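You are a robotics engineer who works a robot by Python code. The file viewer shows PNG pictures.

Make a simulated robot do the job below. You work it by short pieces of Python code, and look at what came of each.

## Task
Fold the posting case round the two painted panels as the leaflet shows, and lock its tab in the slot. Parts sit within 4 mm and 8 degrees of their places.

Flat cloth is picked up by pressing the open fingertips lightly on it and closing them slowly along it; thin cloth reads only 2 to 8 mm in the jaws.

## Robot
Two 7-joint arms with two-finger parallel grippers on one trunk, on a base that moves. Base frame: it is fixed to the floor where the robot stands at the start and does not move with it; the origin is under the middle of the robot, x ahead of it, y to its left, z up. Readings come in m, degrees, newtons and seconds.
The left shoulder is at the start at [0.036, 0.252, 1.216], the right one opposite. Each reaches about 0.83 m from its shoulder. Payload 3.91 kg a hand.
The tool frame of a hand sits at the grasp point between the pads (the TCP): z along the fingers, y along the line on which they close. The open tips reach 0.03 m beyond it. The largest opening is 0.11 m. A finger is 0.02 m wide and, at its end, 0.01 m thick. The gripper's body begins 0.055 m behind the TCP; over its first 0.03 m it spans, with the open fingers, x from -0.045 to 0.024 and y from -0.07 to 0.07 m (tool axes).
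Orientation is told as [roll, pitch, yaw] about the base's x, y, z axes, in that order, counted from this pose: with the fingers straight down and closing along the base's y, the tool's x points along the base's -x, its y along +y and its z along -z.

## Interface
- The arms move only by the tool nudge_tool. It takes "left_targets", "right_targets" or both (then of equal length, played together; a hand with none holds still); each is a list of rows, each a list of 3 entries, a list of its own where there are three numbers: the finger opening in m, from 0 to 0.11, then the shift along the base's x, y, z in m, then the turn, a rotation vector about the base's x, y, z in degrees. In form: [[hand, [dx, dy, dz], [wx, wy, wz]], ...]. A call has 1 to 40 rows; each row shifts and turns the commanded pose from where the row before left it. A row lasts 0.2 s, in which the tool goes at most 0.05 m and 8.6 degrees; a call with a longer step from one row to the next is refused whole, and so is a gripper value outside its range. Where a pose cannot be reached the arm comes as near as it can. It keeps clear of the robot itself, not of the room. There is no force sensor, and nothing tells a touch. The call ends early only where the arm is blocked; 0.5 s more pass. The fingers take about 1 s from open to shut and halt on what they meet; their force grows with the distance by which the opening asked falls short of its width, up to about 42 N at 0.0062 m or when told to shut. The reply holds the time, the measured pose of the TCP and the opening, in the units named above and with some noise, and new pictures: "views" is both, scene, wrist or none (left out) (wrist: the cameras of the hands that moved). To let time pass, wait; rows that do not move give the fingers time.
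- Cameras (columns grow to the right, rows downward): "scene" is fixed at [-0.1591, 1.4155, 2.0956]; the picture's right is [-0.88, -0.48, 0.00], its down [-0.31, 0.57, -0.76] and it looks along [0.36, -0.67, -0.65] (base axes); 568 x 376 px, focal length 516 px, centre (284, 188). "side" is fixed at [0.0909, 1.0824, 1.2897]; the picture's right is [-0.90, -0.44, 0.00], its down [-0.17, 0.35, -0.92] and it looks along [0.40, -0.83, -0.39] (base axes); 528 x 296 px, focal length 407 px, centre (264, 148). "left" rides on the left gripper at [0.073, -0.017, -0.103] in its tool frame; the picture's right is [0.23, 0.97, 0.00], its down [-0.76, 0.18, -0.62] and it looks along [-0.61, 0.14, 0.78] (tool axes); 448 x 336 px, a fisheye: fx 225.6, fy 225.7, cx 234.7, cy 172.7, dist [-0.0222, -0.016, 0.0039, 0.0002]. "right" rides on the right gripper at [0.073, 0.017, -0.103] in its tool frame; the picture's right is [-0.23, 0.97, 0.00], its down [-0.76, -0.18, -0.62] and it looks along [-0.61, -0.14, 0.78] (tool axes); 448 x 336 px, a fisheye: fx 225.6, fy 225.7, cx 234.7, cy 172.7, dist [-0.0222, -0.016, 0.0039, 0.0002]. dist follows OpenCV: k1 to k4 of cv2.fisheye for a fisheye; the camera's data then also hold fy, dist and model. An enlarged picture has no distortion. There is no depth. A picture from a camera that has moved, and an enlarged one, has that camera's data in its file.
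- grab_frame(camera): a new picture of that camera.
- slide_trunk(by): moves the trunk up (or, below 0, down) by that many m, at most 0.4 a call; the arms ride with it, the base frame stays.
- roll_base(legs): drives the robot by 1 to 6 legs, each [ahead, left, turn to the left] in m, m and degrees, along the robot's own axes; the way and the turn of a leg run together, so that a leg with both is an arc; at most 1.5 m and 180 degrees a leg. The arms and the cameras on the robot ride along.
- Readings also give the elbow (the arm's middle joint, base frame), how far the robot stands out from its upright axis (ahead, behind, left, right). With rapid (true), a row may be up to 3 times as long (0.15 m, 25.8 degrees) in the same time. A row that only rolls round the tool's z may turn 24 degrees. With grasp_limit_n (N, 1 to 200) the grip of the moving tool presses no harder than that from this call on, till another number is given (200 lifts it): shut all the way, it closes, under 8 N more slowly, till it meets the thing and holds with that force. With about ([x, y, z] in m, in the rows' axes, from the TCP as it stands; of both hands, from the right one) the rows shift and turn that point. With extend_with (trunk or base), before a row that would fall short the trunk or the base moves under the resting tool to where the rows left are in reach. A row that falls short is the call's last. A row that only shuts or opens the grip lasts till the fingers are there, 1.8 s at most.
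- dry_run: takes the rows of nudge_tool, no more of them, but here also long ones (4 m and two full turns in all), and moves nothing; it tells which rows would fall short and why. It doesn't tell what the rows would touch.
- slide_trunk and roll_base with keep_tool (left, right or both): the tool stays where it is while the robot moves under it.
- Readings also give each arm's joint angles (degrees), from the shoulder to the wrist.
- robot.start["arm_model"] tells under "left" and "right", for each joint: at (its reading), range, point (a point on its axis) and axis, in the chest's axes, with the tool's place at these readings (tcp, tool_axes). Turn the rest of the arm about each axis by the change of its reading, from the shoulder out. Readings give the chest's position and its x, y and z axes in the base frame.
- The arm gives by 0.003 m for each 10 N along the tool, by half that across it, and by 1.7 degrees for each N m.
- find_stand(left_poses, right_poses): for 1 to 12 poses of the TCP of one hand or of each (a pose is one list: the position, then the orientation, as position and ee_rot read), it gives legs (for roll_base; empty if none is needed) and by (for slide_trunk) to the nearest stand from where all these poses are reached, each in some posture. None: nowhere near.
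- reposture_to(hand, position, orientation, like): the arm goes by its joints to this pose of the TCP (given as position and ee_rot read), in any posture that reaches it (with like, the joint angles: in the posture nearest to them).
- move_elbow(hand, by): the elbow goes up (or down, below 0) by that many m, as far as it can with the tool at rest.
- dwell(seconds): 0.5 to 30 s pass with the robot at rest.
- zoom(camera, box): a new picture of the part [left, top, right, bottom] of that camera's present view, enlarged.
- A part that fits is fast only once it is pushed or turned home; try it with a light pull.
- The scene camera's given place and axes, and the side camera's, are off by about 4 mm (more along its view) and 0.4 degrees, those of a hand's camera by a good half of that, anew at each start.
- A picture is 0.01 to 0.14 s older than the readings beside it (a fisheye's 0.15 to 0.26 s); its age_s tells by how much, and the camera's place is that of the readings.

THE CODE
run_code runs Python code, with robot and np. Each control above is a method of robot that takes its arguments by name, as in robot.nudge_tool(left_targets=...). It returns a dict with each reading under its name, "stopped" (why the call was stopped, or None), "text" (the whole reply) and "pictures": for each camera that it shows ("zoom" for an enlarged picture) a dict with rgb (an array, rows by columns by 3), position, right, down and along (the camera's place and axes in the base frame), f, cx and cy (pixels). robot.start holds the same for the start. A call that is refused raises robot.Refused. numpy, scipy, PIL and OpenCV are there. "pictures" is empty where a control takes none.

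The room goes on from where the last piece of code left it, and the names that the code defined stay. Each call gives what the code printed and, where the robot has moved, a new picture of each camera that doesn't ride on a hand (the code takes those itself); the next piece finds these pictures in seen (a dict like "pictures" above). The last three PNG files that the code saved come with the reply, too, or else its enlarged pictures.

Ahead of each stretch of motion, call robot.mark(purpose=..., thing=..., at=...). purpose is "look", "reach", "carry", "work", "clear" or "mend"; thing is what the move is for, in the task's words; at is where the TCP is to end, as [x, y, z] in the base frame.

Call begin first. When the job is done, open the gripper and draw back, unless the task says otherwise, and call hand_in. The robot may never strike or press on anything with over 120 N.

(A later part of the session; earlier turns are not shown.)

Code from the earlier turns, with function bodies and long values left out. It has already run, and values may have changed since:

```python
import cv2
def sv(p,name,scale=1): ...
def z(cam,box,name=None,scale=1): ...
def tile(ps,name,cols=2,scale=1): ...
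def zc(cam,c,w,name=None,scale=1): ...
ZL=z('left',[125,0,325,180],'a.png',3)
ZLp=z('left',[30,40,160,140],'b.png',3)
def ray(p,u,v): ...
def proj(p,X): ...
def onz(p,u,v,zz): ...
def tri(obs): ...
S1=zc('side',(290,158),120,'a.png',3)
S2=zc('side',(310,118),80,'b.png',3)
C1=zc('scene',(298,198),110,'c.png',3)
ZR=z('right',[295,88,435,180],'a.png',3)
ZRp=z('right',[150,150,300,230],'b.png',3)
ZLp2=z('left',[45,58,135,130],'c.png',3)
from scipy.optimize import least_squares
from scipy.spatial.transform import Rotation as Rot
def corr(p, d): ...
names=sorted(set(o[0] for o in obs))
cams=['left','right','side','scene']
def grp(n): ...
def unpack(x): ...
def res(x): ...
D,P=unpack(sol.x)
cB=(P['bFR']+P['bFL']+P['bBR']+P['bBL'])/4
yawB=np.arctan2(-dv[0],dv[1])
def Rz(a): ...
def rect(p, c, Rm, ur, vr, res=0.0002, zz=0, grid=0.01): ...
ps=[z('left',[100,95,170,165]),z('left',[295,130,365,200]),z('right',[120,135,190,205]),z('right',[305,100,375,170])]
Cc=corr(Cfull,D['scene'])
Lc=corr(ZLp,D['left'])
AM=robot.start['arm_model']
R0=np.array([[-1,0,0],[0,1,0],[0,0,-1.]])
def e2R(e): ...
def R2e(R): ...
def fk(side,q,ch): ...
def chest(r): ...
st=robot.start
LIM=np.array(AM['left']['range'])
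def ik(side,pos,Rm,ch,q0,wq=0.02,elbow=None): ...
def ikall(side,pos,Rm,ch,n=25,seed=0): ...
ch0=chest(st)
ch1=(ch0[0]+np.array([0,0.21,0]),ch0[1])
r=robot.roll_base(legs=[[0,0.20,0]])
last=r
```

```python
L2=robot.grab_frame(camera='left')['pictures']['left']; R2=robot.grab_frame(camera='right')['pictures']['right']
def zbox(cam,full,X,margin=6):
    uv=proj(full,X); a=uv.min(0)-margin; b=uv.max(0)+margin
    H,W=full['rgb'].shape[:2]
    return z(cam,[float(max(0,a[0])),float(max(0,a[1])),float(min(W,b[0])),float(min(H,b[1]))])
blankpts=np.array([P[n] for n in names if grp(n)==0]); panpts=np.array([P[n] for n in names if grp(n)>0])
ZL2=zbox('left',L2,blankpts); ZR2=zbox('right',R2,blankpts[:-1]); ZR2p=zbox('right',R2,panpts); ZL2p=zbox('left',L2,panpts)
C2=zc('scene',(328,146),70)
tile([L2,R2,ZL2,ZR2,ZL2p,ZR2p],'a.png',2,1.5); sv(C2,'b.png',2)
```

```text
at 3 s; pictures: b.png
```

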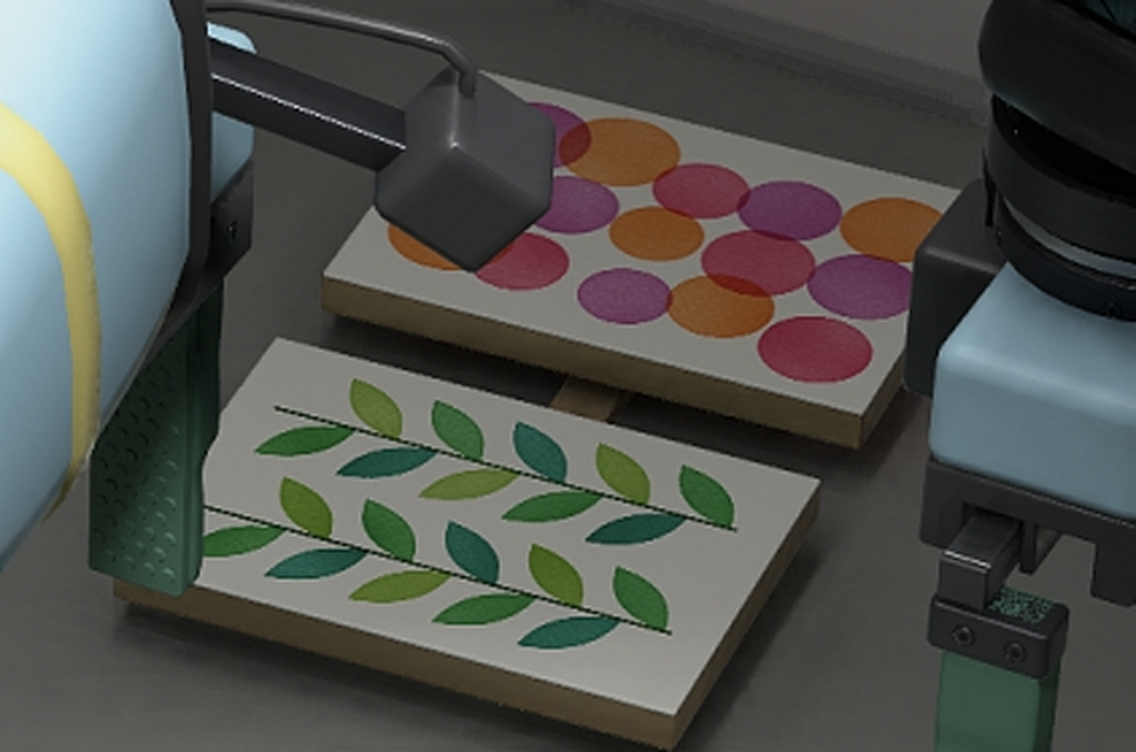

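View /workdir/runs/start0/a.png

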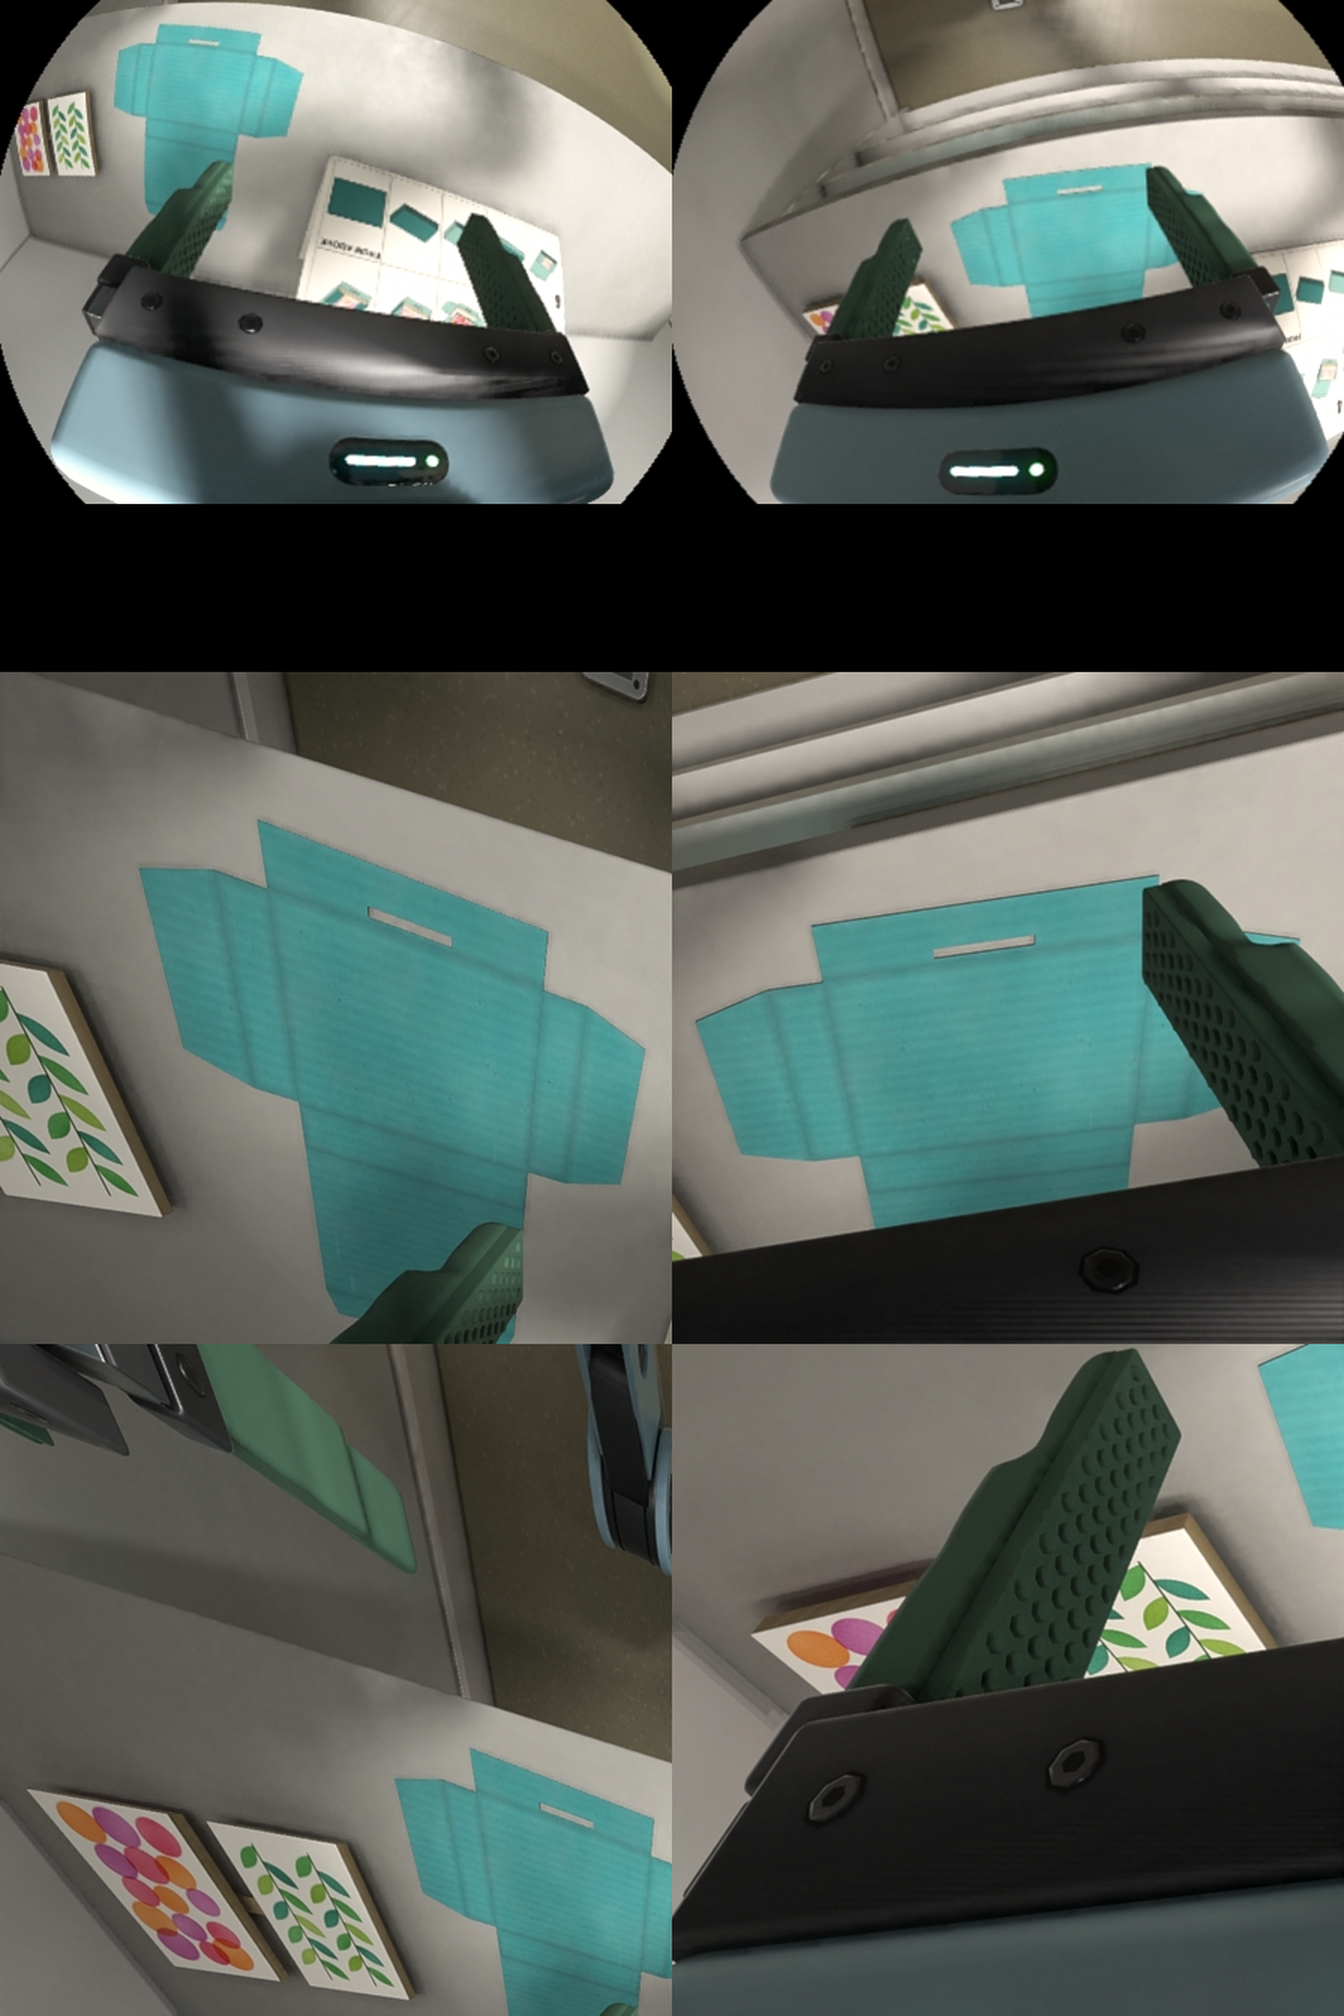

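```python
from scipy.ndimage import map_coordinates, gaussian_filter1d
def samp(p,uv):
    im=p['rgb'].astype(float)
    return np.stack([map_coordinates(im[...,c],[uv[...,1]-0.5,uv[...,0]-0.5],order=1,mode='nearest') for c in range(3)],-1)
def teal(c): return ((c[...,1]+c[...,2])/2-c[...,0])
def meas_edges(p,poly,kind,rng=5,n=10,skip=()):
    # poly: closed Nx3; returns list of (edge idx, t, uv)
    out=[]; uvp=proj(p,poly); area=0.5*np.sum(uvp[:,0]*np.roll(uvp[:,1],-1)-np.roll(uvp[:,0],-1)*uvp[:,1])
    H,W=p['rgb'].shape[:2]
    for i in range(len(poly)):
        if i in skip: continue
        a,b=poly[i],poly[(i+1)%len(poly)]
        ln=np.linalg.norm(b-a); m=max(2,min(n,int(ln/0.008)))
        if ((a-p['position'])@p['along'])<0.01: continue
        d=uvp[(i+1)%len(poly)]-uvp[i]
        if np.linalg.norm(d)<10: continue
        d/=np.linalg.norm(d); no=np.array([d[1],-d[0]])*np.sign(area)
        for t in np.linspace(0.15,0.85,m):
            c=proj(p,a+t*(b-a))[0]
            if not(rng+5<c[0]<W-rng-5 and rng+5<c[1]<H-rng-5): continue
            s=np.arange(-rng-3,rng+3.01,0.25)
            col=np.mean([samp(p,c+s[:,None]*no+k*d) for k in(-1.5,-0.75,0,0.75,1.5)],0)
            cin,cout=col[:6].mean(0),col[-6:].mean(0)
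            if kind=='teal':
                if teal(cin)<30 or teal(cout)>12 or cout.mean()<60: continue
                f=teal(col)
            else:
                if np.ptp(cin)>35 or cin.mean()<110 or cin.mean()-cout.mean()<30 or (cout[1]>cout[0]+8 and cout[1]>cout[2]+5): continue
                f=col[:,2]
            g=-gaussian_filter1d(f,2.5,order=1); g[:10]=0; g[-10:]=0
            k=np.argmax(g)
            if k<=10 or k>=len(g)-11: continue
            off=0.5*(g[k-1]-g[k+1])/(g[k-1]-2*g[k]+g[k+1])
            out.append((i,t,c+(s[k]+off*0.25)*no))
    return out
def blank_poly(b):
    # b: x,y,yaw,z, hv, su, wallv, tipv, tipu, fw, lidu, lipu, lipv
    x,y,yw,zz,hv,su,wv,tv,tu,fw,lu,pu,pv=b
    h=[(-fw,hv),(-su,hv),(-su,wv),(-tu,tv),(tu,tv),(su,wv),(su,hv),(lu,hv),(pu,pv),(pu,0.022),(pu+0.005,0.022),(pu+0.01,0.017)]
    h=h+[(u,-v) for u,v in h[::-1]]
    return np.array([x,y,zz])+np.array([(u,v,0) for u,v in h])@Rz(yw).T
def pan_poly(x,y,yw,zz,l,w):
    return np.array([x,y,zz])+np.array([(-l/2,-w/2,0),(l/2,-w/2,0),(l/2,w/2,0),(-l/2,w/2,0)])@Rz(yw).T
shots=[('left','L0',ZL,'b'),('left','L0',ZLp2,'12'),('right','R0',ZR,'b'),('right','R0',ZRp,'12'),('side',None,S1,'b'),('side',None,S2,'12'),('scene',None,C1,'b'),('scene',None,C2,'12'),
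 ('left','L1',ZL2,'b'),('left','L1',ZL2p,'b12'),('right','R1',ZR2,'b'),('right','R1',ZR2p,'12')]
c1=(P['p1FL']+P['p1BR'])/2; c2=(P['p2FL']+P['p2BR'])/2
G=np.r_[cB[0],cB[1],yawB,0.8213,0.0778,0.0578,0.105,0.145,0.0455,0.087,0.2075,0.2303,0.0695, c1[0],c1[1],np.radians(4.2),c2[0],c2[1],np.radians(4),0.8432,0.147,0.105]
N={}
def polys(G): return {'b':blank_poly(G[:13]),'1':pan_poly(*G[13:16],*G[19:22]),'2':pan_poly(*G[16:19],*G[19:22])}
SK={'b':(9,10,11,12,13),'1':(),'2':()}
def fit(rng=5):
    global G,D,N
    keys=sorted(set(s[1] for s in shots if s[1]))
    M=[]
    PL=polys(G)
    for cam,key,p,what in shots:
        pc=corr(p,D[cam]+N.get(key,np.zeros(6)))
        for w in what:
            m=meas_edges(pc,PL[w],'teal' if w=='b' else 'white',rng,skip=SK[w])
            if m: M.append((cam,key,p,w,np.array([a[0] for a in m]),np.array([a[2] for a in m])))
    def un(x): return {c:x[6*i:6*i+6] for i,c in enumerate(cams)},x[24:24+len(G)],{k:x[24+len(G)+6*i:30+len(G)+6*i] for i,k in enumerate(keys)}
    def parts(x):
        Dd,g,Nn=un(x); PL=polys(g); r=[]
        for cam,key,p,w,ii,uv in M:
            pc=corr(p,Dd[cam]+Nn.get(key,np.zeros(6))); q=proj(pc,PL[w]); a=q[ii]; b=q[(ii+1)%len(q)]
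            d=(b-a)/np.linalg.norm(b-a,axis=1)[:,None]; r.append(d[:,0]*(uv-a)[:,1]-d[:,1]*(uv-a)[:,0])
        return r
    def rs(x):
        Dd,g,Nn=un(x); r=np.concatenate(parts(x))/0.5
        r=np.sign(r)*np.sqrt(np.log1p(r*r))
        pr=[]
        for c in cams:
            s=1 if c in('side','scene') else 0.55
            pr+=list(Dd[c][:3]/(np.array([0.003,0.003,0.006])*s))+list(Dd[c][3:]/(np.radians(0.3)*s))
        for k in keys: pr+=list(Nn[k][:3]/0.0005)+list(Nn[k][3:]/np.radians(0.06))
        return np.r_[r,pr]
    x=np.r_[np.concatenate([D[c] for c in cams]),G,np.concatenate([N.get(k,np.zeros(6)) for k in keys])]
    s=least_squares(rs,x,x_scale=0.001,max_nfev=30)
    D,G,N=un(s.x)
    sd=np.sqrt(np.diag(np.linalg.pinv(s.jac.T@s.jac)))
    return [(m[0],m[1],m[3],len(r),round(float(np.median(np.abs(r))),2)) for m,r in zip(M,parts(s.x))],sd[24:24+len(G)]
def show():
    print('blank',G[:2],np.degrees(G[2]),G[3],G[4:13]*1000); print('p1',G[13:15],np.degrees(G[15]),'p2',G[16:18],np.degrees(G[18]),G[19:22])
    for c in cams: print(c,D[c][:3]*1000,np.degrees(D[c][3:]))
fit(6); o,sd=fit(3); print(o); print(sd*1000); show()
for k in N: print(k,N[k][:3]*1000,np.degrees(N[k][3:]))
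```

```text
[('left', 'L0', 'b', 104, 0.07), ('left', 'L0', '1', 37, 0.06), ('left', 'L0', '2', 39, 0.05), ('right', 'R0', 'b', 69, 0.06), ('right', 'R0', '1', 22, 0.08), ('right', 'R0', '2', 20, 0.07), ('side', None, 'b', 93, 0.07), ('side', None, '1', 36, 0.07), ('side', None, '2', 34, 0.1), ('scene', None, 'b', 104, 0.08), ('scene', None, '1', 32, 0.09), ('scene', None, '2', 25, 0.07), ('left', 'L1', 'b', 84, 0.06), ('left', 'L1', 'b', 52, 0.08), ('left', 'L1', '1', 37, 0.05), ('left', 'L1', '2', 24, 0.12), ('right', 'R1', 'b', 53, 0.05), ('right', 'R1', '1', 7, 0.08), ('right', 'R1', '2', 9, 0.03)]
[1.5343 1.196  1.3405 1.7598 0.1657 0.1327 0.4372 0.2974 0.1381 0.19   1.1344 0.5069 0.3712 1.7157 1.3996 1.8041 1.8112 1.5763 1.9612 1.7483 0.3191
 0.2413]
blank [0.4347 0.1264] -4.486168784996807 0.8238742890742325 [ 77.2497  57.2147 104.815  144.4002  45.3678  86.6923 206.6113 229.2862  69.3151]
p1 [ 0.5148 -0.115 ] 3.9954724910336172 p2 [ 0.5242 -0.2491] 4.000820169757314 [0.8456 0.1469 0.1043]
left [-0.5873  0.3396 -1.0864] [-0.0539  0.0153  0.0684]
right [ 1.108   0.224  -1.6115] [ 0.1545 -0.1423  0.1291]
side [ 2.9229 -1.6883  4.7694] [-0.0755  0.2121  0.1084]
scene [-0.9719  3.455   8.2603] [-0.157  -0.3854 -0.0542]
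L0 [-0.3935  0.4935  0.2014] [-0.0752  0.0237  0.0019]
L1 [ 0.3396 -0.4623 -0.2263] [ 0.0681 -0.0217  0.0072]
R0 [-0.4652  0.1012 -0.1807] [ 0.0239 -0.0019  0.0374]
R1 [ 0.5669 -0.0807  0.1437] [-0.0035 -0.0169 -0.0204]
at 3 s; pictures: none, as the robot has not moved
```

```python
from scipy.spatial.transform import Slerp
cmd={s:[np.array(last[s+'_position']),e2R(last[s+'_ee_rot']),0.11] for s in('left','right')}
def torows(side,seq):
    p,R,w=cmd[side]; rows=[]
    for p2,R2,w2 in seq:
        rows.append([float(np.clip(w2,0,0.11)),[float(a) for a in p2-p],[float(a) for a in np.degrees(Rot.from_matrix(R2@R.T).as_rotvec())]]); p,R=p2,R2
    return rows
def line(a,b,n,ease=True):
    sl=Slerp([0,1],Rot.from_matrix([a[1],b[1]])); out=[]
    for i in range(1,n+1):
        t=i/n
        if ease: t=0.5*t+0.5*(0.5-0.5*np.cos(np.pi*t))
        out.append((np.array(a[0])+t*(np.array(b[0])-a[0]),sl(t).as_matrix(),a[2]+t*(b[2]-a[2])))
    return out
def path(way,v=0.035,wv=7.0,n=None,sm=0.012):
    # smooth path through poses; v m/row, wv deg/row
    dense=[(np.array(way[0][0]),way[0][1],way[0][2])]
    for a,b in zip(way[:-1],way[1:]):
        d=max(np.linalg.norm(np.array(b[0])-a[0])/v,np.degrees(Rot.from_matrix(b[1]@a[1].T).magnitude())/wv,0.05)
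        dense+=line(a,b,max(1,int(np.ceil(d*20))),False)
    m=len(dense)-1
    if n is None: n=max(1,int(np.ceil(m/20*1.25)))
    out=[]
    for i in range(1,n+1):
        t=i/n; t=0.6*t+0.4*(0.5-0.5*np.cos(np.pi*t)); out.append(dense[int(round(t*m))])
    return out
def brief(r):
    for s in('left','right'):
        dp=(np.array(r[s+'_position'])-cmd[s][0])*1000; dr=np.degrees(Rot.from_matrix(e2R(r[s+'_ee_rot'])@cmd[s][1].T).as_rotvec())
        print(s,r[s+'_position'],r[s+'_ee_rot'],'w',r[s+'_width'],'err',np.round(dp,1),np.round(dr,1),'q',r[s+'_joint angles'],'elb',r[s+'_elbow'])
    print('t',r['time_s'],'stopped',r['stopped'],'chest',r['chest position'],r['stands out'])
    extra=[l for l in r['text'].split('\n') if l.split(':')[0] not in st]
    if extra: print(extra)
def go(left=None,right=None,dry=False,quiet=False,**kw):
    global last
    sq={k:v for k,v in(('left',left),('right',right)) if v}
    n=max(len(v) for v in sq.values())
    sq={k:list(v)+[v[-1]]*(n-len(v)) for k,v in sq.items()}
    a={k+'_targets':torows(k,v) for k,v in sq.items()}
    if dry:
        r=robot.dry_run(**a); print('dry',n,r['text']); return r
    r=robot.nudge_tool(**a,**kw); last=r
    for k,v in sq.items(): cmd[k]=[np.array(v[-1][0]),v[-1][1],v[-1][2]]
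    if not quiet or r['stopped']: brief(r)
    return r
def pose(p,e,w): return (np.array(p,float),e2R(e),w)
pre=pose([0.5148,-0.115,0.93],[0,0,4],0.11)
seq=path([cmd['right'],pose([0.43,-0.06,0.99],[0,0,3],0.11),pre])
go(right=seq,dry=True)
```

```text
dry 13 every row is in reach
at 3 s; pictures: scene, side
```

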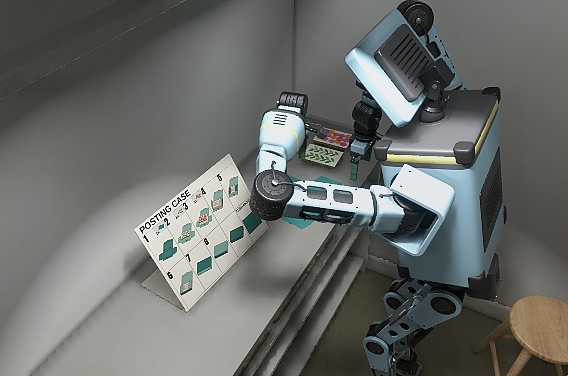

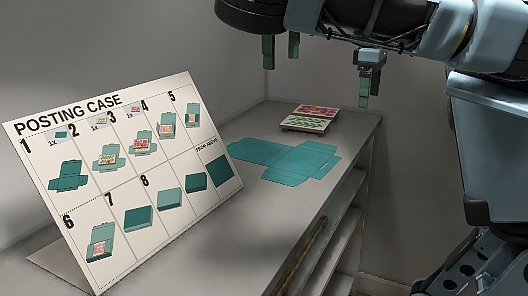

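```python
pre=pose([0.5148,-0.115,0.895],[0,0,4],0.11)
seq=path([cmd['right'],pose([0.40,-0.02,1.0],[0,0,2],0.11),pose([0.495,-0.10,0.94],[0,0,4],0.11),pre])
robot.mark(purpose='reach',thing='painted panel with the leaves',at=[0.5148,-0.115,0.866])
r=go(right=seq)
R3=robot.grab_frame(camera='right')['pictures']['right']
ZR3=z('right',[130,30,370,230]); 
S3=zc('side',(305,105),90)
tile([R3,ZR3,S3],'a.png',2,1.5)
```

```text
left [0.4082, 0.3402, 1.1572] [-0.1, 0.0, 0.0] w 0.1099 err [0.2 0.6 0.6] [-0.1  0.   0. ] q [119.2, 36.3, -80.2, 111.5, 105.2, -101.7, 77.6] elb [0.3183, 0.6239, 1.276]
right [0.5157, -0.1153, 0.8955] [0.1, 0.2, 3.9] w 0.1099 err [ 0.9 -0.3  0.5] [ 0.1  0.2 -0.1] q [115.7, 44.6, -125.6, 88.9, -82.5, 60.5, -143.4] elb [0.2916, -0.2666, 1.2325]
t 6.3 stopped None chest [0.019, 0.2017, 1.2188] [0.57, 0.28, 0.492, 0.548]
["right joints allow a turn about the tool's z of: [320.0, -20.0]"]
at 6 s; pictures: scene, side, a.png
```

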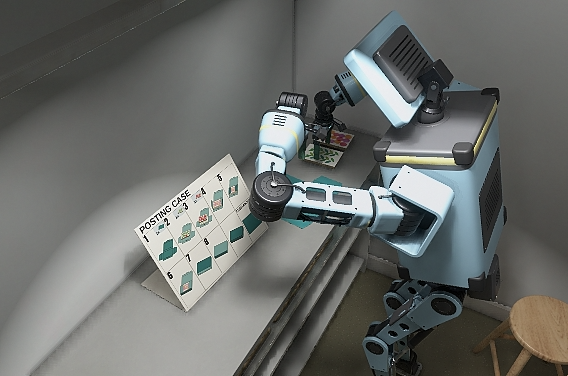

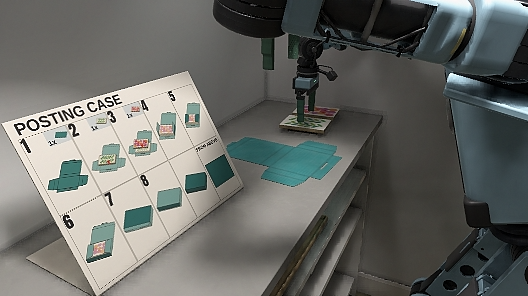

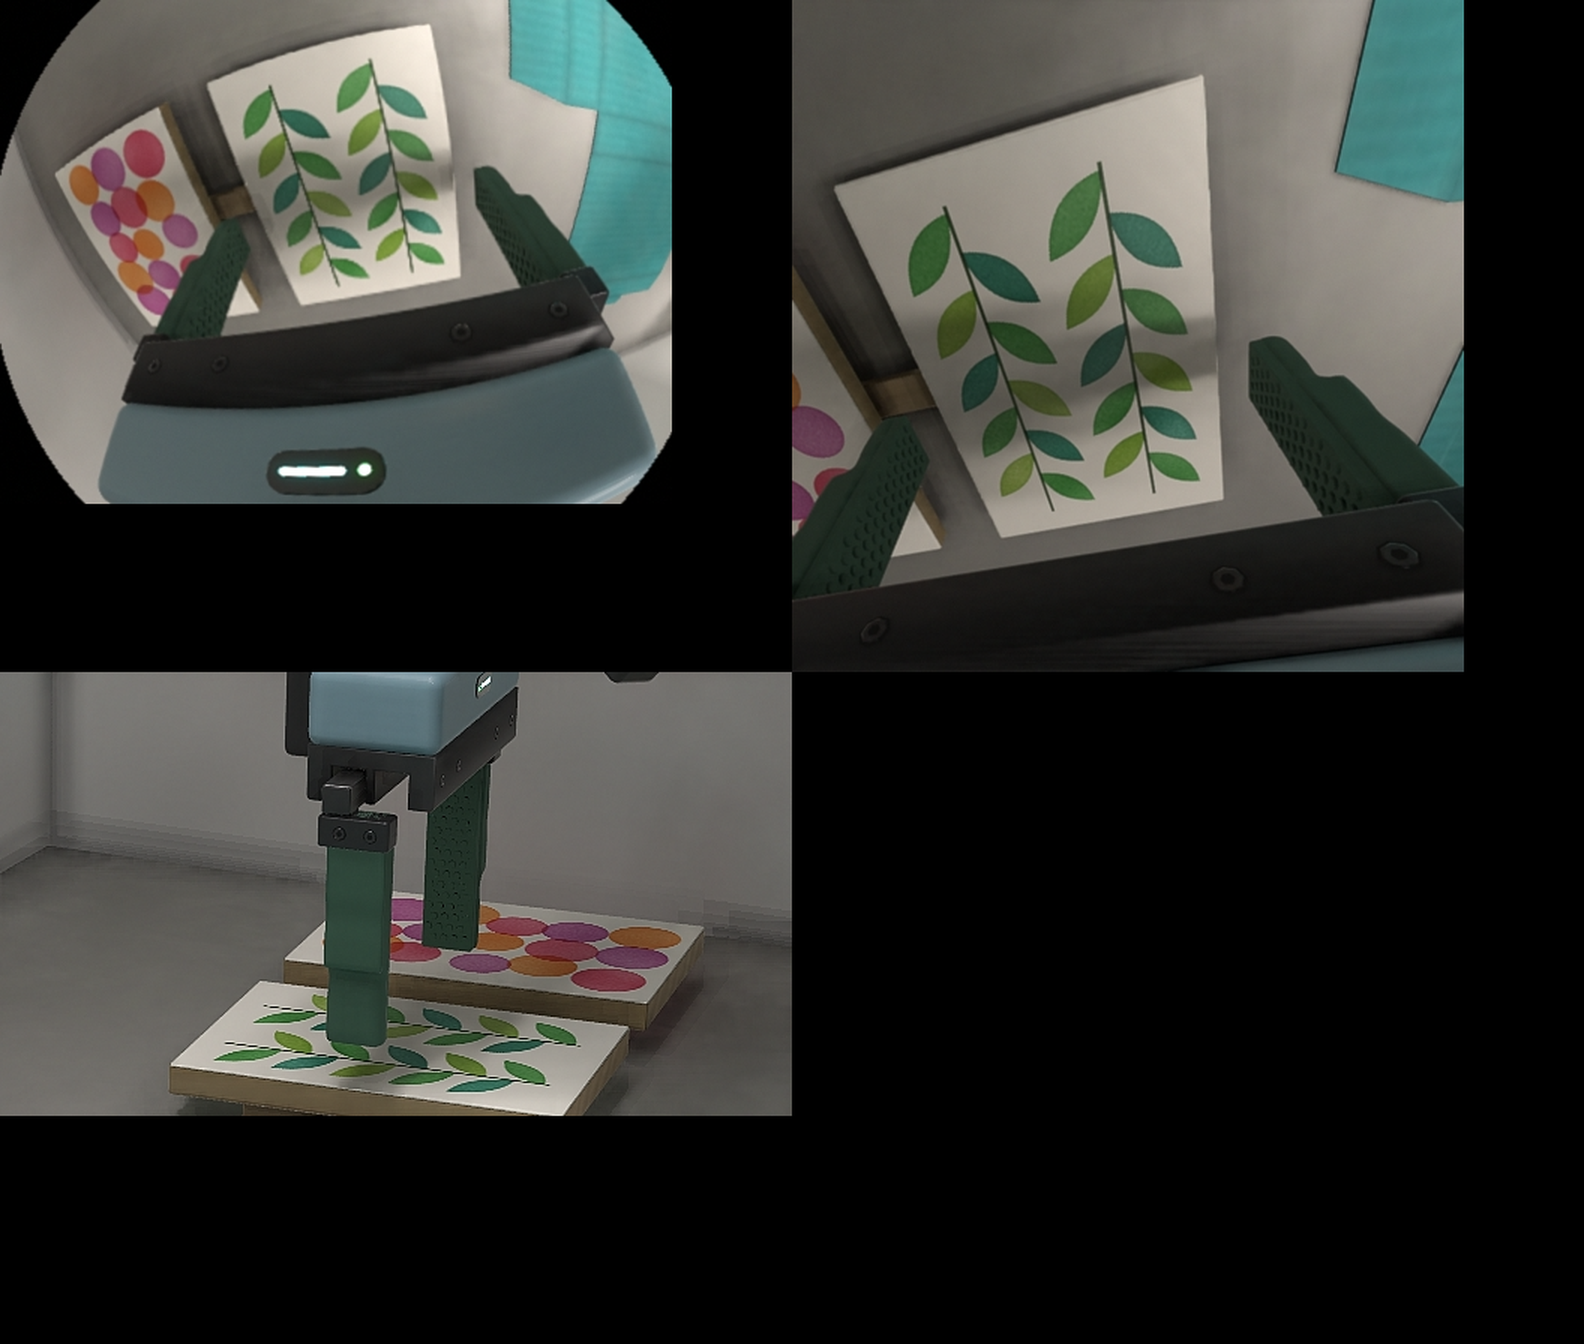

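```python
fz=ps
ZR3b=z('right',[330,0,448,200]); ZR3c=z('right',[30,60,180,220])
shots+=[('right','R2',ZR3,'1'),('right','R2',ZR3c,'2'),('right','R2',ZR3b,'b')]
fit(8); o,sd=fit(3); print(o[-3:]); print(sd*1000); show()
def toolpts(r,side,pts): return np.array(r[side+'_position'])+np.atleast_2d(pts)@e2R(r[side+'_ee_rot']).T
def overlay(p,polys_,scale=2,col=(255,0,0),closed=True):
    im=cv2.resize(p['rgb'],None,fx=scale,fy=scale,interpolation=cv2.INTER_CUBIC)
    for X in polys_:
        X=np.array(X); 
        if p.get('model')=='fisheye':
            XX=np.r_[X,X[:1]] if closed else X
            X=np.concatenate([np.linspace(a,b,8) for a,b in zip(XX[:-1],XX[1:])])
        uv=(proj(p,X)*scale-0.5)
        cv2.polylines(im,[np.round(uv*16).astype(np.int32)],closed,col,1,cv2.LINE_AA,4)
    return im
def padpolys(r,side,w=None,hx=0.01,tz=0.03):
    w=r[side+'_width'] if w is None else w
    return [toolpts(r,side,[(hx,s*w/2,tz),(-hx,s*w/2,tz),(-hx,s*w/2,-0.03),(hx,s*w/2,-0.03)]) for s in(-1,1)]
Sf=zc('side',(303,107),45); Cf=zc('scene',(320,140),50)
ims=[overlay(corr(fz[i],D['left' if i<2 else 'right']),padpolys(st,'left' if i<2 else 'right'),1.5) for i in range(4)]
tile(ims,'a.png',2)
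tile([overlay(corr(Sf,D['side']),padpolys(last,'right'),2.5),overlay(corr(Cf,D['scene']),padpolys(last,'right'),2.5)],'b.png',1)
```

```text
[('right', 'R2', '1', 33, 0.12), ('right', 'R2', '2', 27, 0.08), ('right', 'R2', 'b', 47, 0.09)]
[1.462  1.1539 1.2073 1.6512 0.1271 0.1041 0.3865 0.2242 0.1121 0.1456 1.0767 0.3891 0.3496 1.5984 1.2848 1.5169 1.6813 1.3979 1.6648 1.6447 0.2405
 0.1808]
blank [0.4352 0.1268] -4.417741325374068 0.8234595201296597 [ 77.3403  57.2697 104.9514 144.5745  45.4008  86.782  206.7443 229.4871  69.4262]
p1 [ 0.5156 -0.1147] 4.075291118864777 p2 [ 0.5252 -0.2489] 4.08052216127287 [0.8453 0.147  0.1044]
left [-0.2914  0.6568 -0.8697] [-0.0552  0.0508  0.0219]
right [ 1.1264  0.1931 -1.301 ] [ 0.2225 -0.1407  0.1058]
side [ 3.1877 -1.1517  3.4655] [-0.0701  0.1576  0.0791]
scene [-0.4608  3.7536  6.3593] [-0.1599 -0.4247 -0.1019]
at 6 s; pictures: a.png, b.png
```

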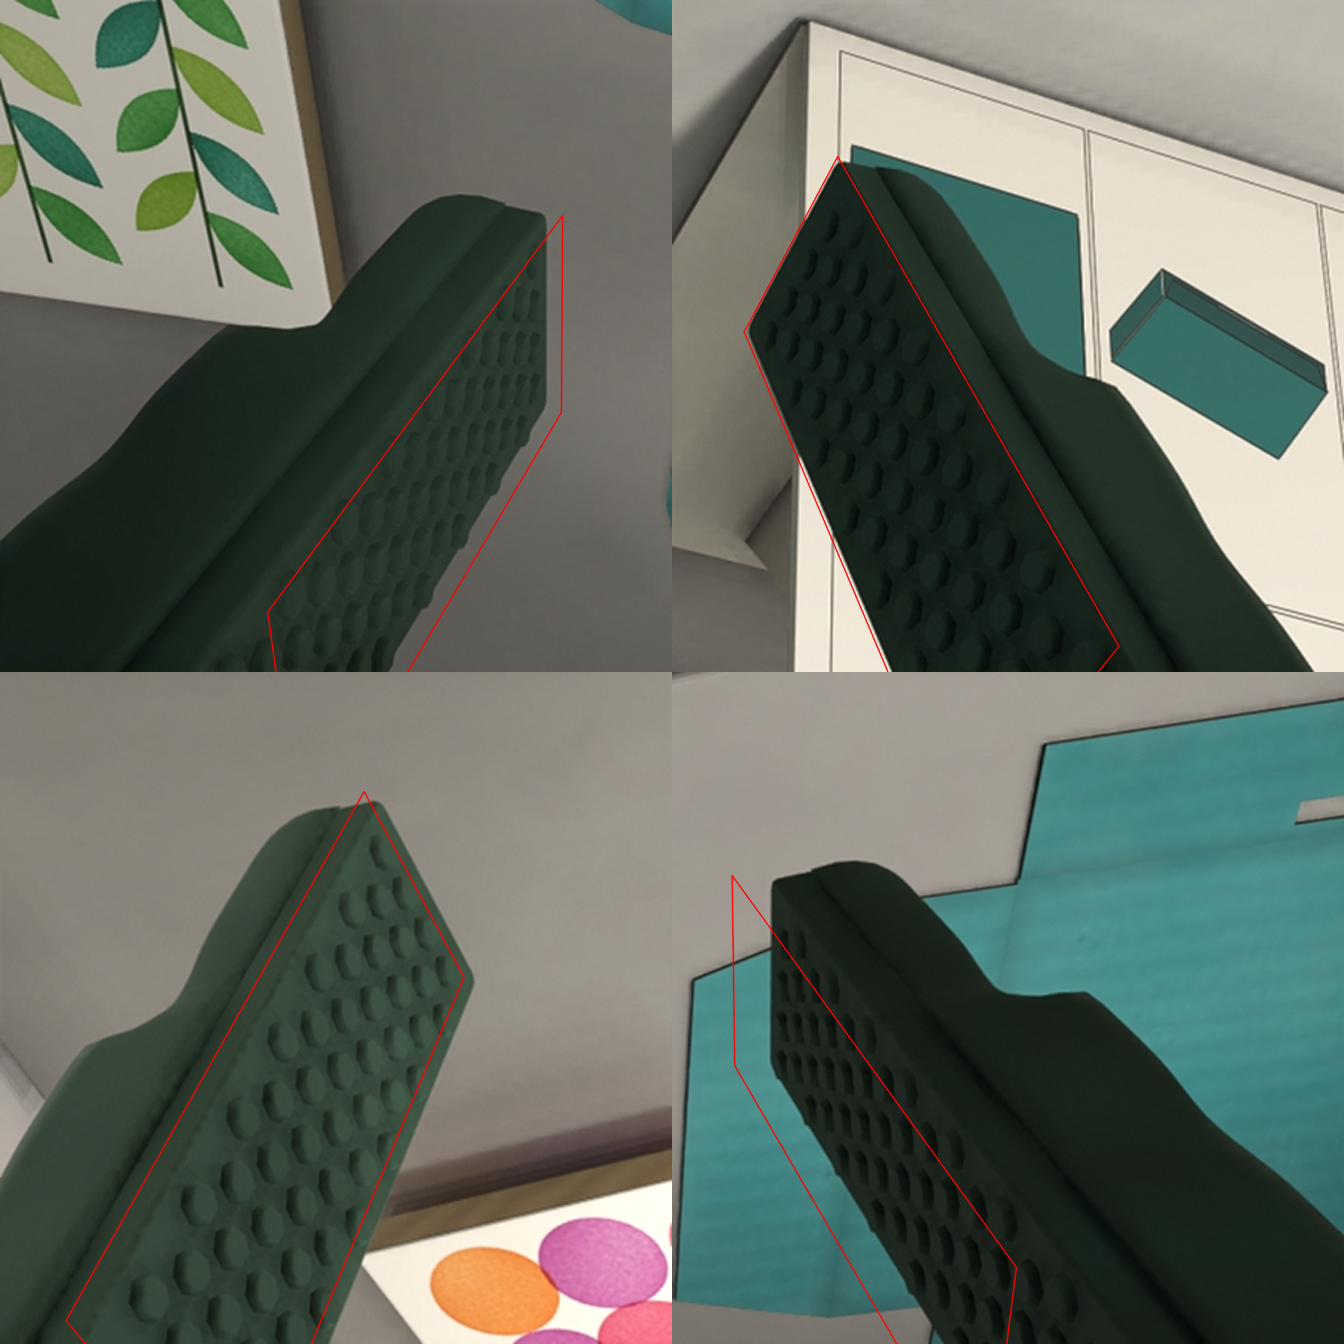

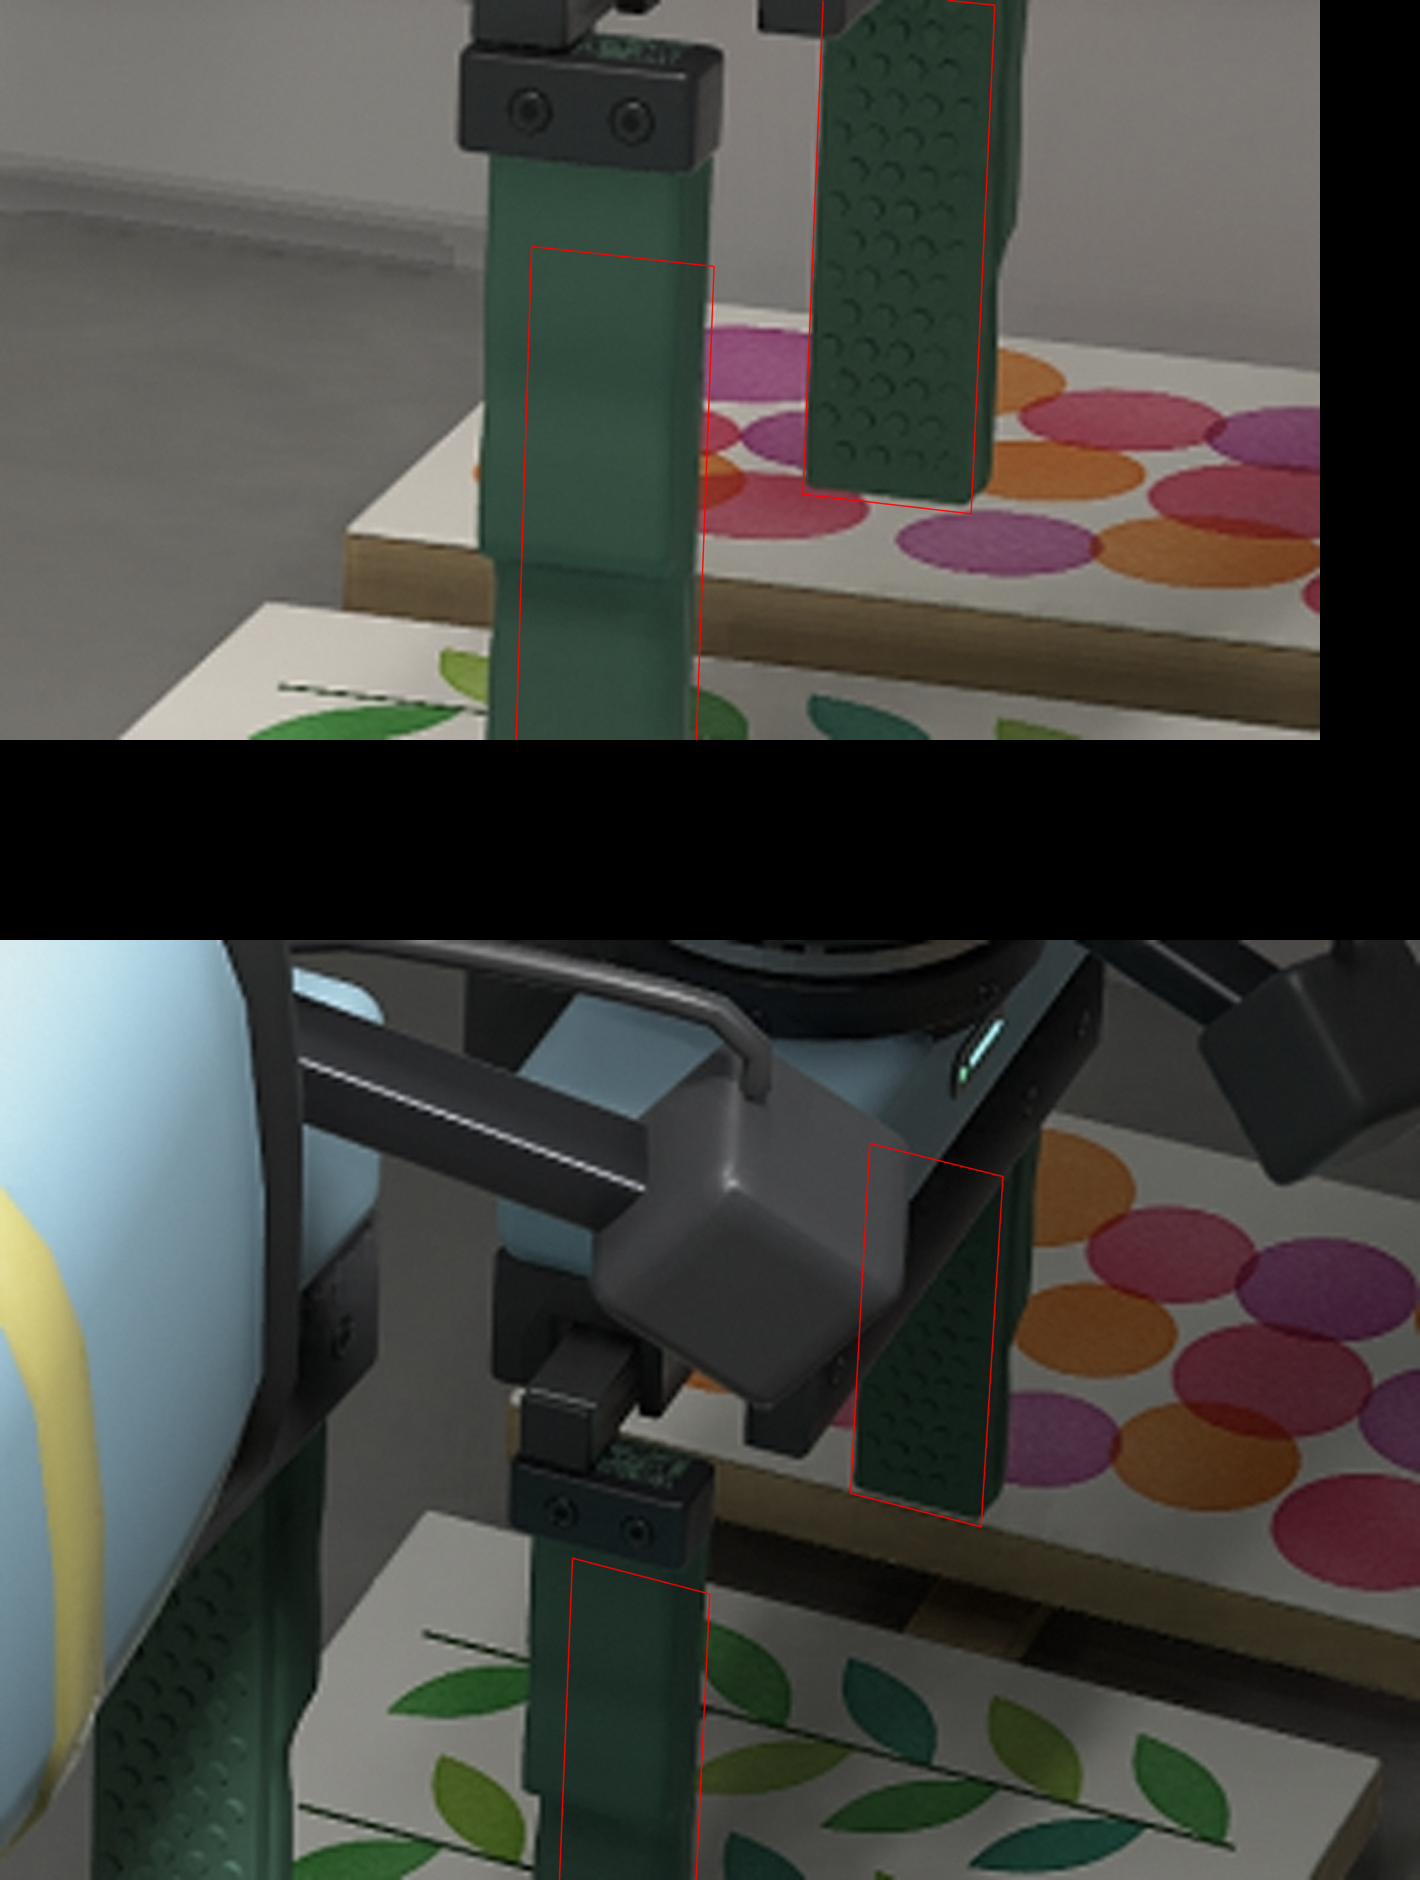

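```python
def mk(r,side): return {side+'_position':r[side+'_position'],side+'_ee_rot':r[side+'_ee_rot']}
def campose_tool(p,side):
    # express a hand picture's camera in the tool frame by the nominal mount
    q=dict(p); s=1 if side=='right' else -1
    return q
# fingertip observations: cam, picture, readings, side, (sx,sy), uv, key
FO=[]
for i,side,sy,(a,b) in [(0,'left',-1,((546,212),(546,409))),(1,'left',1,((170,159),(76,331))),(2,'right',-1,((379,126),(475,309))),(3,'right',1,((100,207),(99,392)))]:
    FO+=[(side,fz[i],st,side,(1,sy),np.array(a)/1.5,None),(side,fz[i],st,side,(-1,sy),np.array(b)/1.5,None)]
FO+=[('side',Sf,last,'right',(-1,-1),np.array([806,487])/2.5,'R2'),('side',Sf,last,'right',(1,-1),np.array([969,505])/2.5,'R2'),
     ('scene',Cf,last,'right',(-1,-1),np.array([854,1487-940])/2.5,'R2'),('scene',Cf,last,'right',(1,-1),np.array([979,1519-940])/2.5,'R2')]
FP=np.array([0.0098,0.0005,0.03])
def fit(rng=5):
    global G,D,N,FP
    keys=sorted(set(s[1] for s in shots if s[1]))
    M=[]
    PL=polys(G)
    for cam,key,p,what in shots:
        pc=corr(p,D[cam]+N.get(key,np.zeros(6)))
        for w in what:
            m=meas_edges(pc,PL[w],'teal' if w=='b' else 'white',rng,skip=SK[w])
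            if m: M.append((cam,key,p,w,np.array([a[0] for a in m]),np.array([a[2] for a in m])))
    def un(x): return {c:x[6*i:6*i+6] for i,c in enumerate(cams)},x[24:24+len(G)],{k:x[24+len(G)+6*i:30+len(G)+6*i] for i,k in enumerate(keys)}
    def parts(x):
        Dd,g,Nn=un(x); PL=polys(g); r=[]
        for cam,key,p,w,ii,uv in M:
            pc=corr(p,Dd[cam]+Nn.get(key,np.zeros(6))); q=proj(pc,PL[w]); a=q[ii]; b=q[(ii+1)%len(q)]
            d=(b-a)/np.linalg.norm(b-a,axis=1)[:,None]; r.append(d[:,0]*(uv-a)[:,1]-d[:,1]*(uv-a)[:,0])
        return r
    def fres(x):
        Dd,g,Nn=un(x); fp=x[-3:]; r=[]
        for cam,p,rd,side,(sx,sy),uv,key in FO:
            X=toolpts(rd,side,[sx*fp[0],sy*(rd[side+'_width']/2+fp[1]),fp[2]])
            pc=corr(p,Dd[cam]); dist=(X[0]-pc['position'])@pc['along']
            r+=list((proj(pc,X)[0]-uv)/p['f']*dist/(0.0002 if key is None else 0.0007))
        return np.array(r)
    def rs(x):
        Dd,g,Nn=un(x); r=np.concatenate(parts(x))/0.5
        r=np.sign(r)*np.sqrt(np.log1p(r*r))
        pr=[]
        for c in cams:
            s=1 if c in('side','scene') else 0.55
            pr+=list(Dd[c][:3]/(np.array([0.003,0.003,0.006])*s))+list(Dd[c][3:]/(np.radians(0.3)*s))
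        for k in keys: pr+=list(Nn[k][:3]/0.0005)+list(Nn[k][3:]/np.radians(0.06))
        return np.r_[r,pr,fres(x),(x[-3:]-[0.0098,0.0005,0.03])/0.0005]
    x=np.r_[np.concatenate([D[c] for c in cams]),G,np.concatenate([N.get(k,np.zeros(6)) for k in keys]),FP]
    s=least_squares(rs,x,x_scale=0.001,max_nfev=30)
    D,G,N=un(s.x); FP=s.x[-3:]
    print('finger',FP,np.round(fres(s.x),1))
    sd=np.sqrt(np.diag(np.linalg.pinv(s.jac.T@s.jac)))
    return [(m[0],m[1],m[3],len(r),round(float(np.median(np.abs(r))),2)) for m,r in zip(M,parts(s.x))],sd[24:24+len(G)]
o,sd=fit(3); print(sd*1000); show()
for k in N: print(k,N[k][:3]*1000,np.degrees(N[k][3:]))
print('thick',G[19]-tri([(corr(S2,D['side']),1062/3,753/3),(corr(C2,D['scene']),672/2,750/2)])[0][2])
sc=corr(S2,D['side']); PL=polys(G)
for t in(0.011,0.012,0.013): print(t,proj(sc,PL['1'][[3,2]]-[0,0,t])*3)
for q in ikall('right',np.array([0.525,-0.249,0.866]),e2R([0,0,4]),chest(last),30):
    if q[5]>0: print(np.round(q),fk('right',q,chest(last))[2][3])
```

```text
finger [0.0098 0.001  0.03  ] [ 0.1  0.7  0.2 -0.7 -0.1  0.1  0.8  0.2 -0.4  0.3  0.2  0.1 -0.6 -0.8 -0.4  0.6 -0.  -0.3  0.3 -0.1 -0.4  0.5  0.2  0.7]
[0.3654 0.2681 0.8248 0.6655 0.095  0.0839 0.3693 0.1579 0.1012 0.1113 1.0683 0.3025 0.3448 0.3515 0.3543 1.2522 0.3756 0.4755 1.4304 0.6565 0.1801
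 0.1401]
blank [0.4353 0.126 ] -4.39855515645501 0.8218269818591788 [ 77.6567  57.4876 105.3915 145.1728  45.5789  87.1137 207.4608 230.3476  69.6946]
p1 [ 0.5161 -0.1165] 4.098065802751819 p2 [ 0.5257 -0.2513] 4.101363950090173 [0.8438 0.1476 0.1049]
left [ 0.113   0.8832 -1.0226] [-0.0248  0.0675  0.0094]
right [-1.1396 -0.1543 -0.805 ] [ 0.2209 -0.1262  0.0818]
side [ 3.2968 -0.0384  0.4807] [-0.0676  0.1455  0.0672]
scene [-0.4972  4.6844  0.7841] [-0.1489 -0.4246 -0.1207]
L0 [-1.384   0.2739  0.224 ] [-0.0668 -0.0145 -0.0137]
L1 [ 0.1204 -0.6302 -0.2706] [ 0.0812 -0.0343  0.0049]
R0 [-0.1323  0.4804 -0.4622] [-0.0248  0.0354  0.0163]
R1 [ 1.3595  0.031  -0.2808] [-0.0325  0.0707 -0.0429]
R2 [ 0.2042 -0.7279  0.4909] [ 0.0993 -0.0621  0.0605]
thick 0.010635045877787741
0.011 [[1061.4425  754.8792]
 [ 181.7006  635.2302]]
0.012 [[1061.0798  760.7898]
 [ 181.6122  640.951 ]]
0.013 [[1060.7174  766.6967]
 [ 181.5238  646.6683]]
[  52.   29.   -4.   74. -153.  108.  171.] [ 0.2267 -0.2092  0.9873]
[  52.   29.   -4.   74. -153.  108.  171.] [ 0.2267 -0.2092  0.9873]
[  52.   29.   -4.   74. -153.  108.  171.] [ 0.2267 -0.2092  0.9873]
[  52.   23.    5.   74. -163.  110.  165.] [ 0.2343 -0.1821  0.9766]
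[  52.   23.    5.   74. -163.  110.  165.] [ 0.2343 -0.1821  0.9766]
[  75.   55.  -67.   74. -106.   82. -168.] [ 0.2264 -0.3062  1.1092]
[ 85. -14.  83.  74. 111.  85. 117.] [ 0.3454 -0.0005  1.0912]
[  90.   56.  -91.   74.  -95.   73. -166.] [ 0.2375 -0.3109  1.1499]
[106. -10. 117.  74.  83.  63. 114.] [ 0.37   -0.0183  1.1902]
[108.  -9. 121.  74.  80.  61. 114.] [ 0.371  -0.0242  1.2011]
[120.   3. 146.  74.  50.  44. 124.] [ 0.3668 -0.0835  1.263 ]
at 6 s; pictures: none, as the robot has not moved
```

```python
g=pose([0.5157,-0.1163,0.8648],[0,0,4.15],0.11)
robot.mark(purpose='reach',thing='painted panel with the leaves',at=list(g[0]))
a=pose([0.5157,-0.1163,0.885],[0,0,4.15],0.11)
r=go(right=line(cmd['right'],a,2,False)+line(a,g,3))
r=go(right=[(g[0],g[1],0.0)],grasp_limit_n=20)
R4=robot.grab_frame(camera='right')['pictures']['right']; ZR4=z('right',[120,20,370,230])
S4=zc('side',(305,115),70)
tile([ZR4,S4],'a.png',2,1.5)
```

```text
left [0.4084, 0.3401, 1.157] [-0.1, 0.0, 0.0] w 0.1099 err [0.4 0.5 0.4] [-0.1  0.   0. ] q [118.7, 36.3, -80.5, 111.4, 104.9, -101.5, 77.4] elb [0.3165, 0.6278, 1.279]
right [0.5156, -0.115, 0.864] [0.1, 0.2, 3.9] w 0.1099 err [-0.1  1.3 -0.8] [ 0.1  0.2 -0.3] q [109.0, 44.2, -122.0, 85.8, -85.8, 59.5, -143.8] elb [0.293, -0.2645, 1.2059]
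t 7.7 stopped None chest [0.0181, 0.2009, 1.2217] [0.57, 0.28, 0.492, 0.545]
["right joints allow a turn about the tool's z of: [320.0, -20.0]"]
left [0.4083, 0.3401, 1.157] [-0.1, 0.0, 0.0] w 0.1099 err [0.3 0.5 0.4] [-0.1  0.   0. ] q [118.7, 36.3, -80.5, 111.4, 104.9, -101.5, 77.4] elb [0.3165, 0.6278, 1.279]
right [0.5156, -0.1149, 0.864] [0.1, 0.1, 4.2] w 0.1041 err [-0.1  1.4 -0.8] [0.1 0.1 0. ] q [109.0, 44.2, -122.0, 85.9, -85.9, 59.5, -144.2] elb [0.293, -0.2645, 1.2059]
t 8.7 stopped None chest [0.0181, 0.2009, 1.2217] [0.57, 0.28, 0.492, 0.545]
["right joints allow a turn about the tool's z of: [320.0, -20.0]"]
at 9 s; pictures: scene, side, a.png
```

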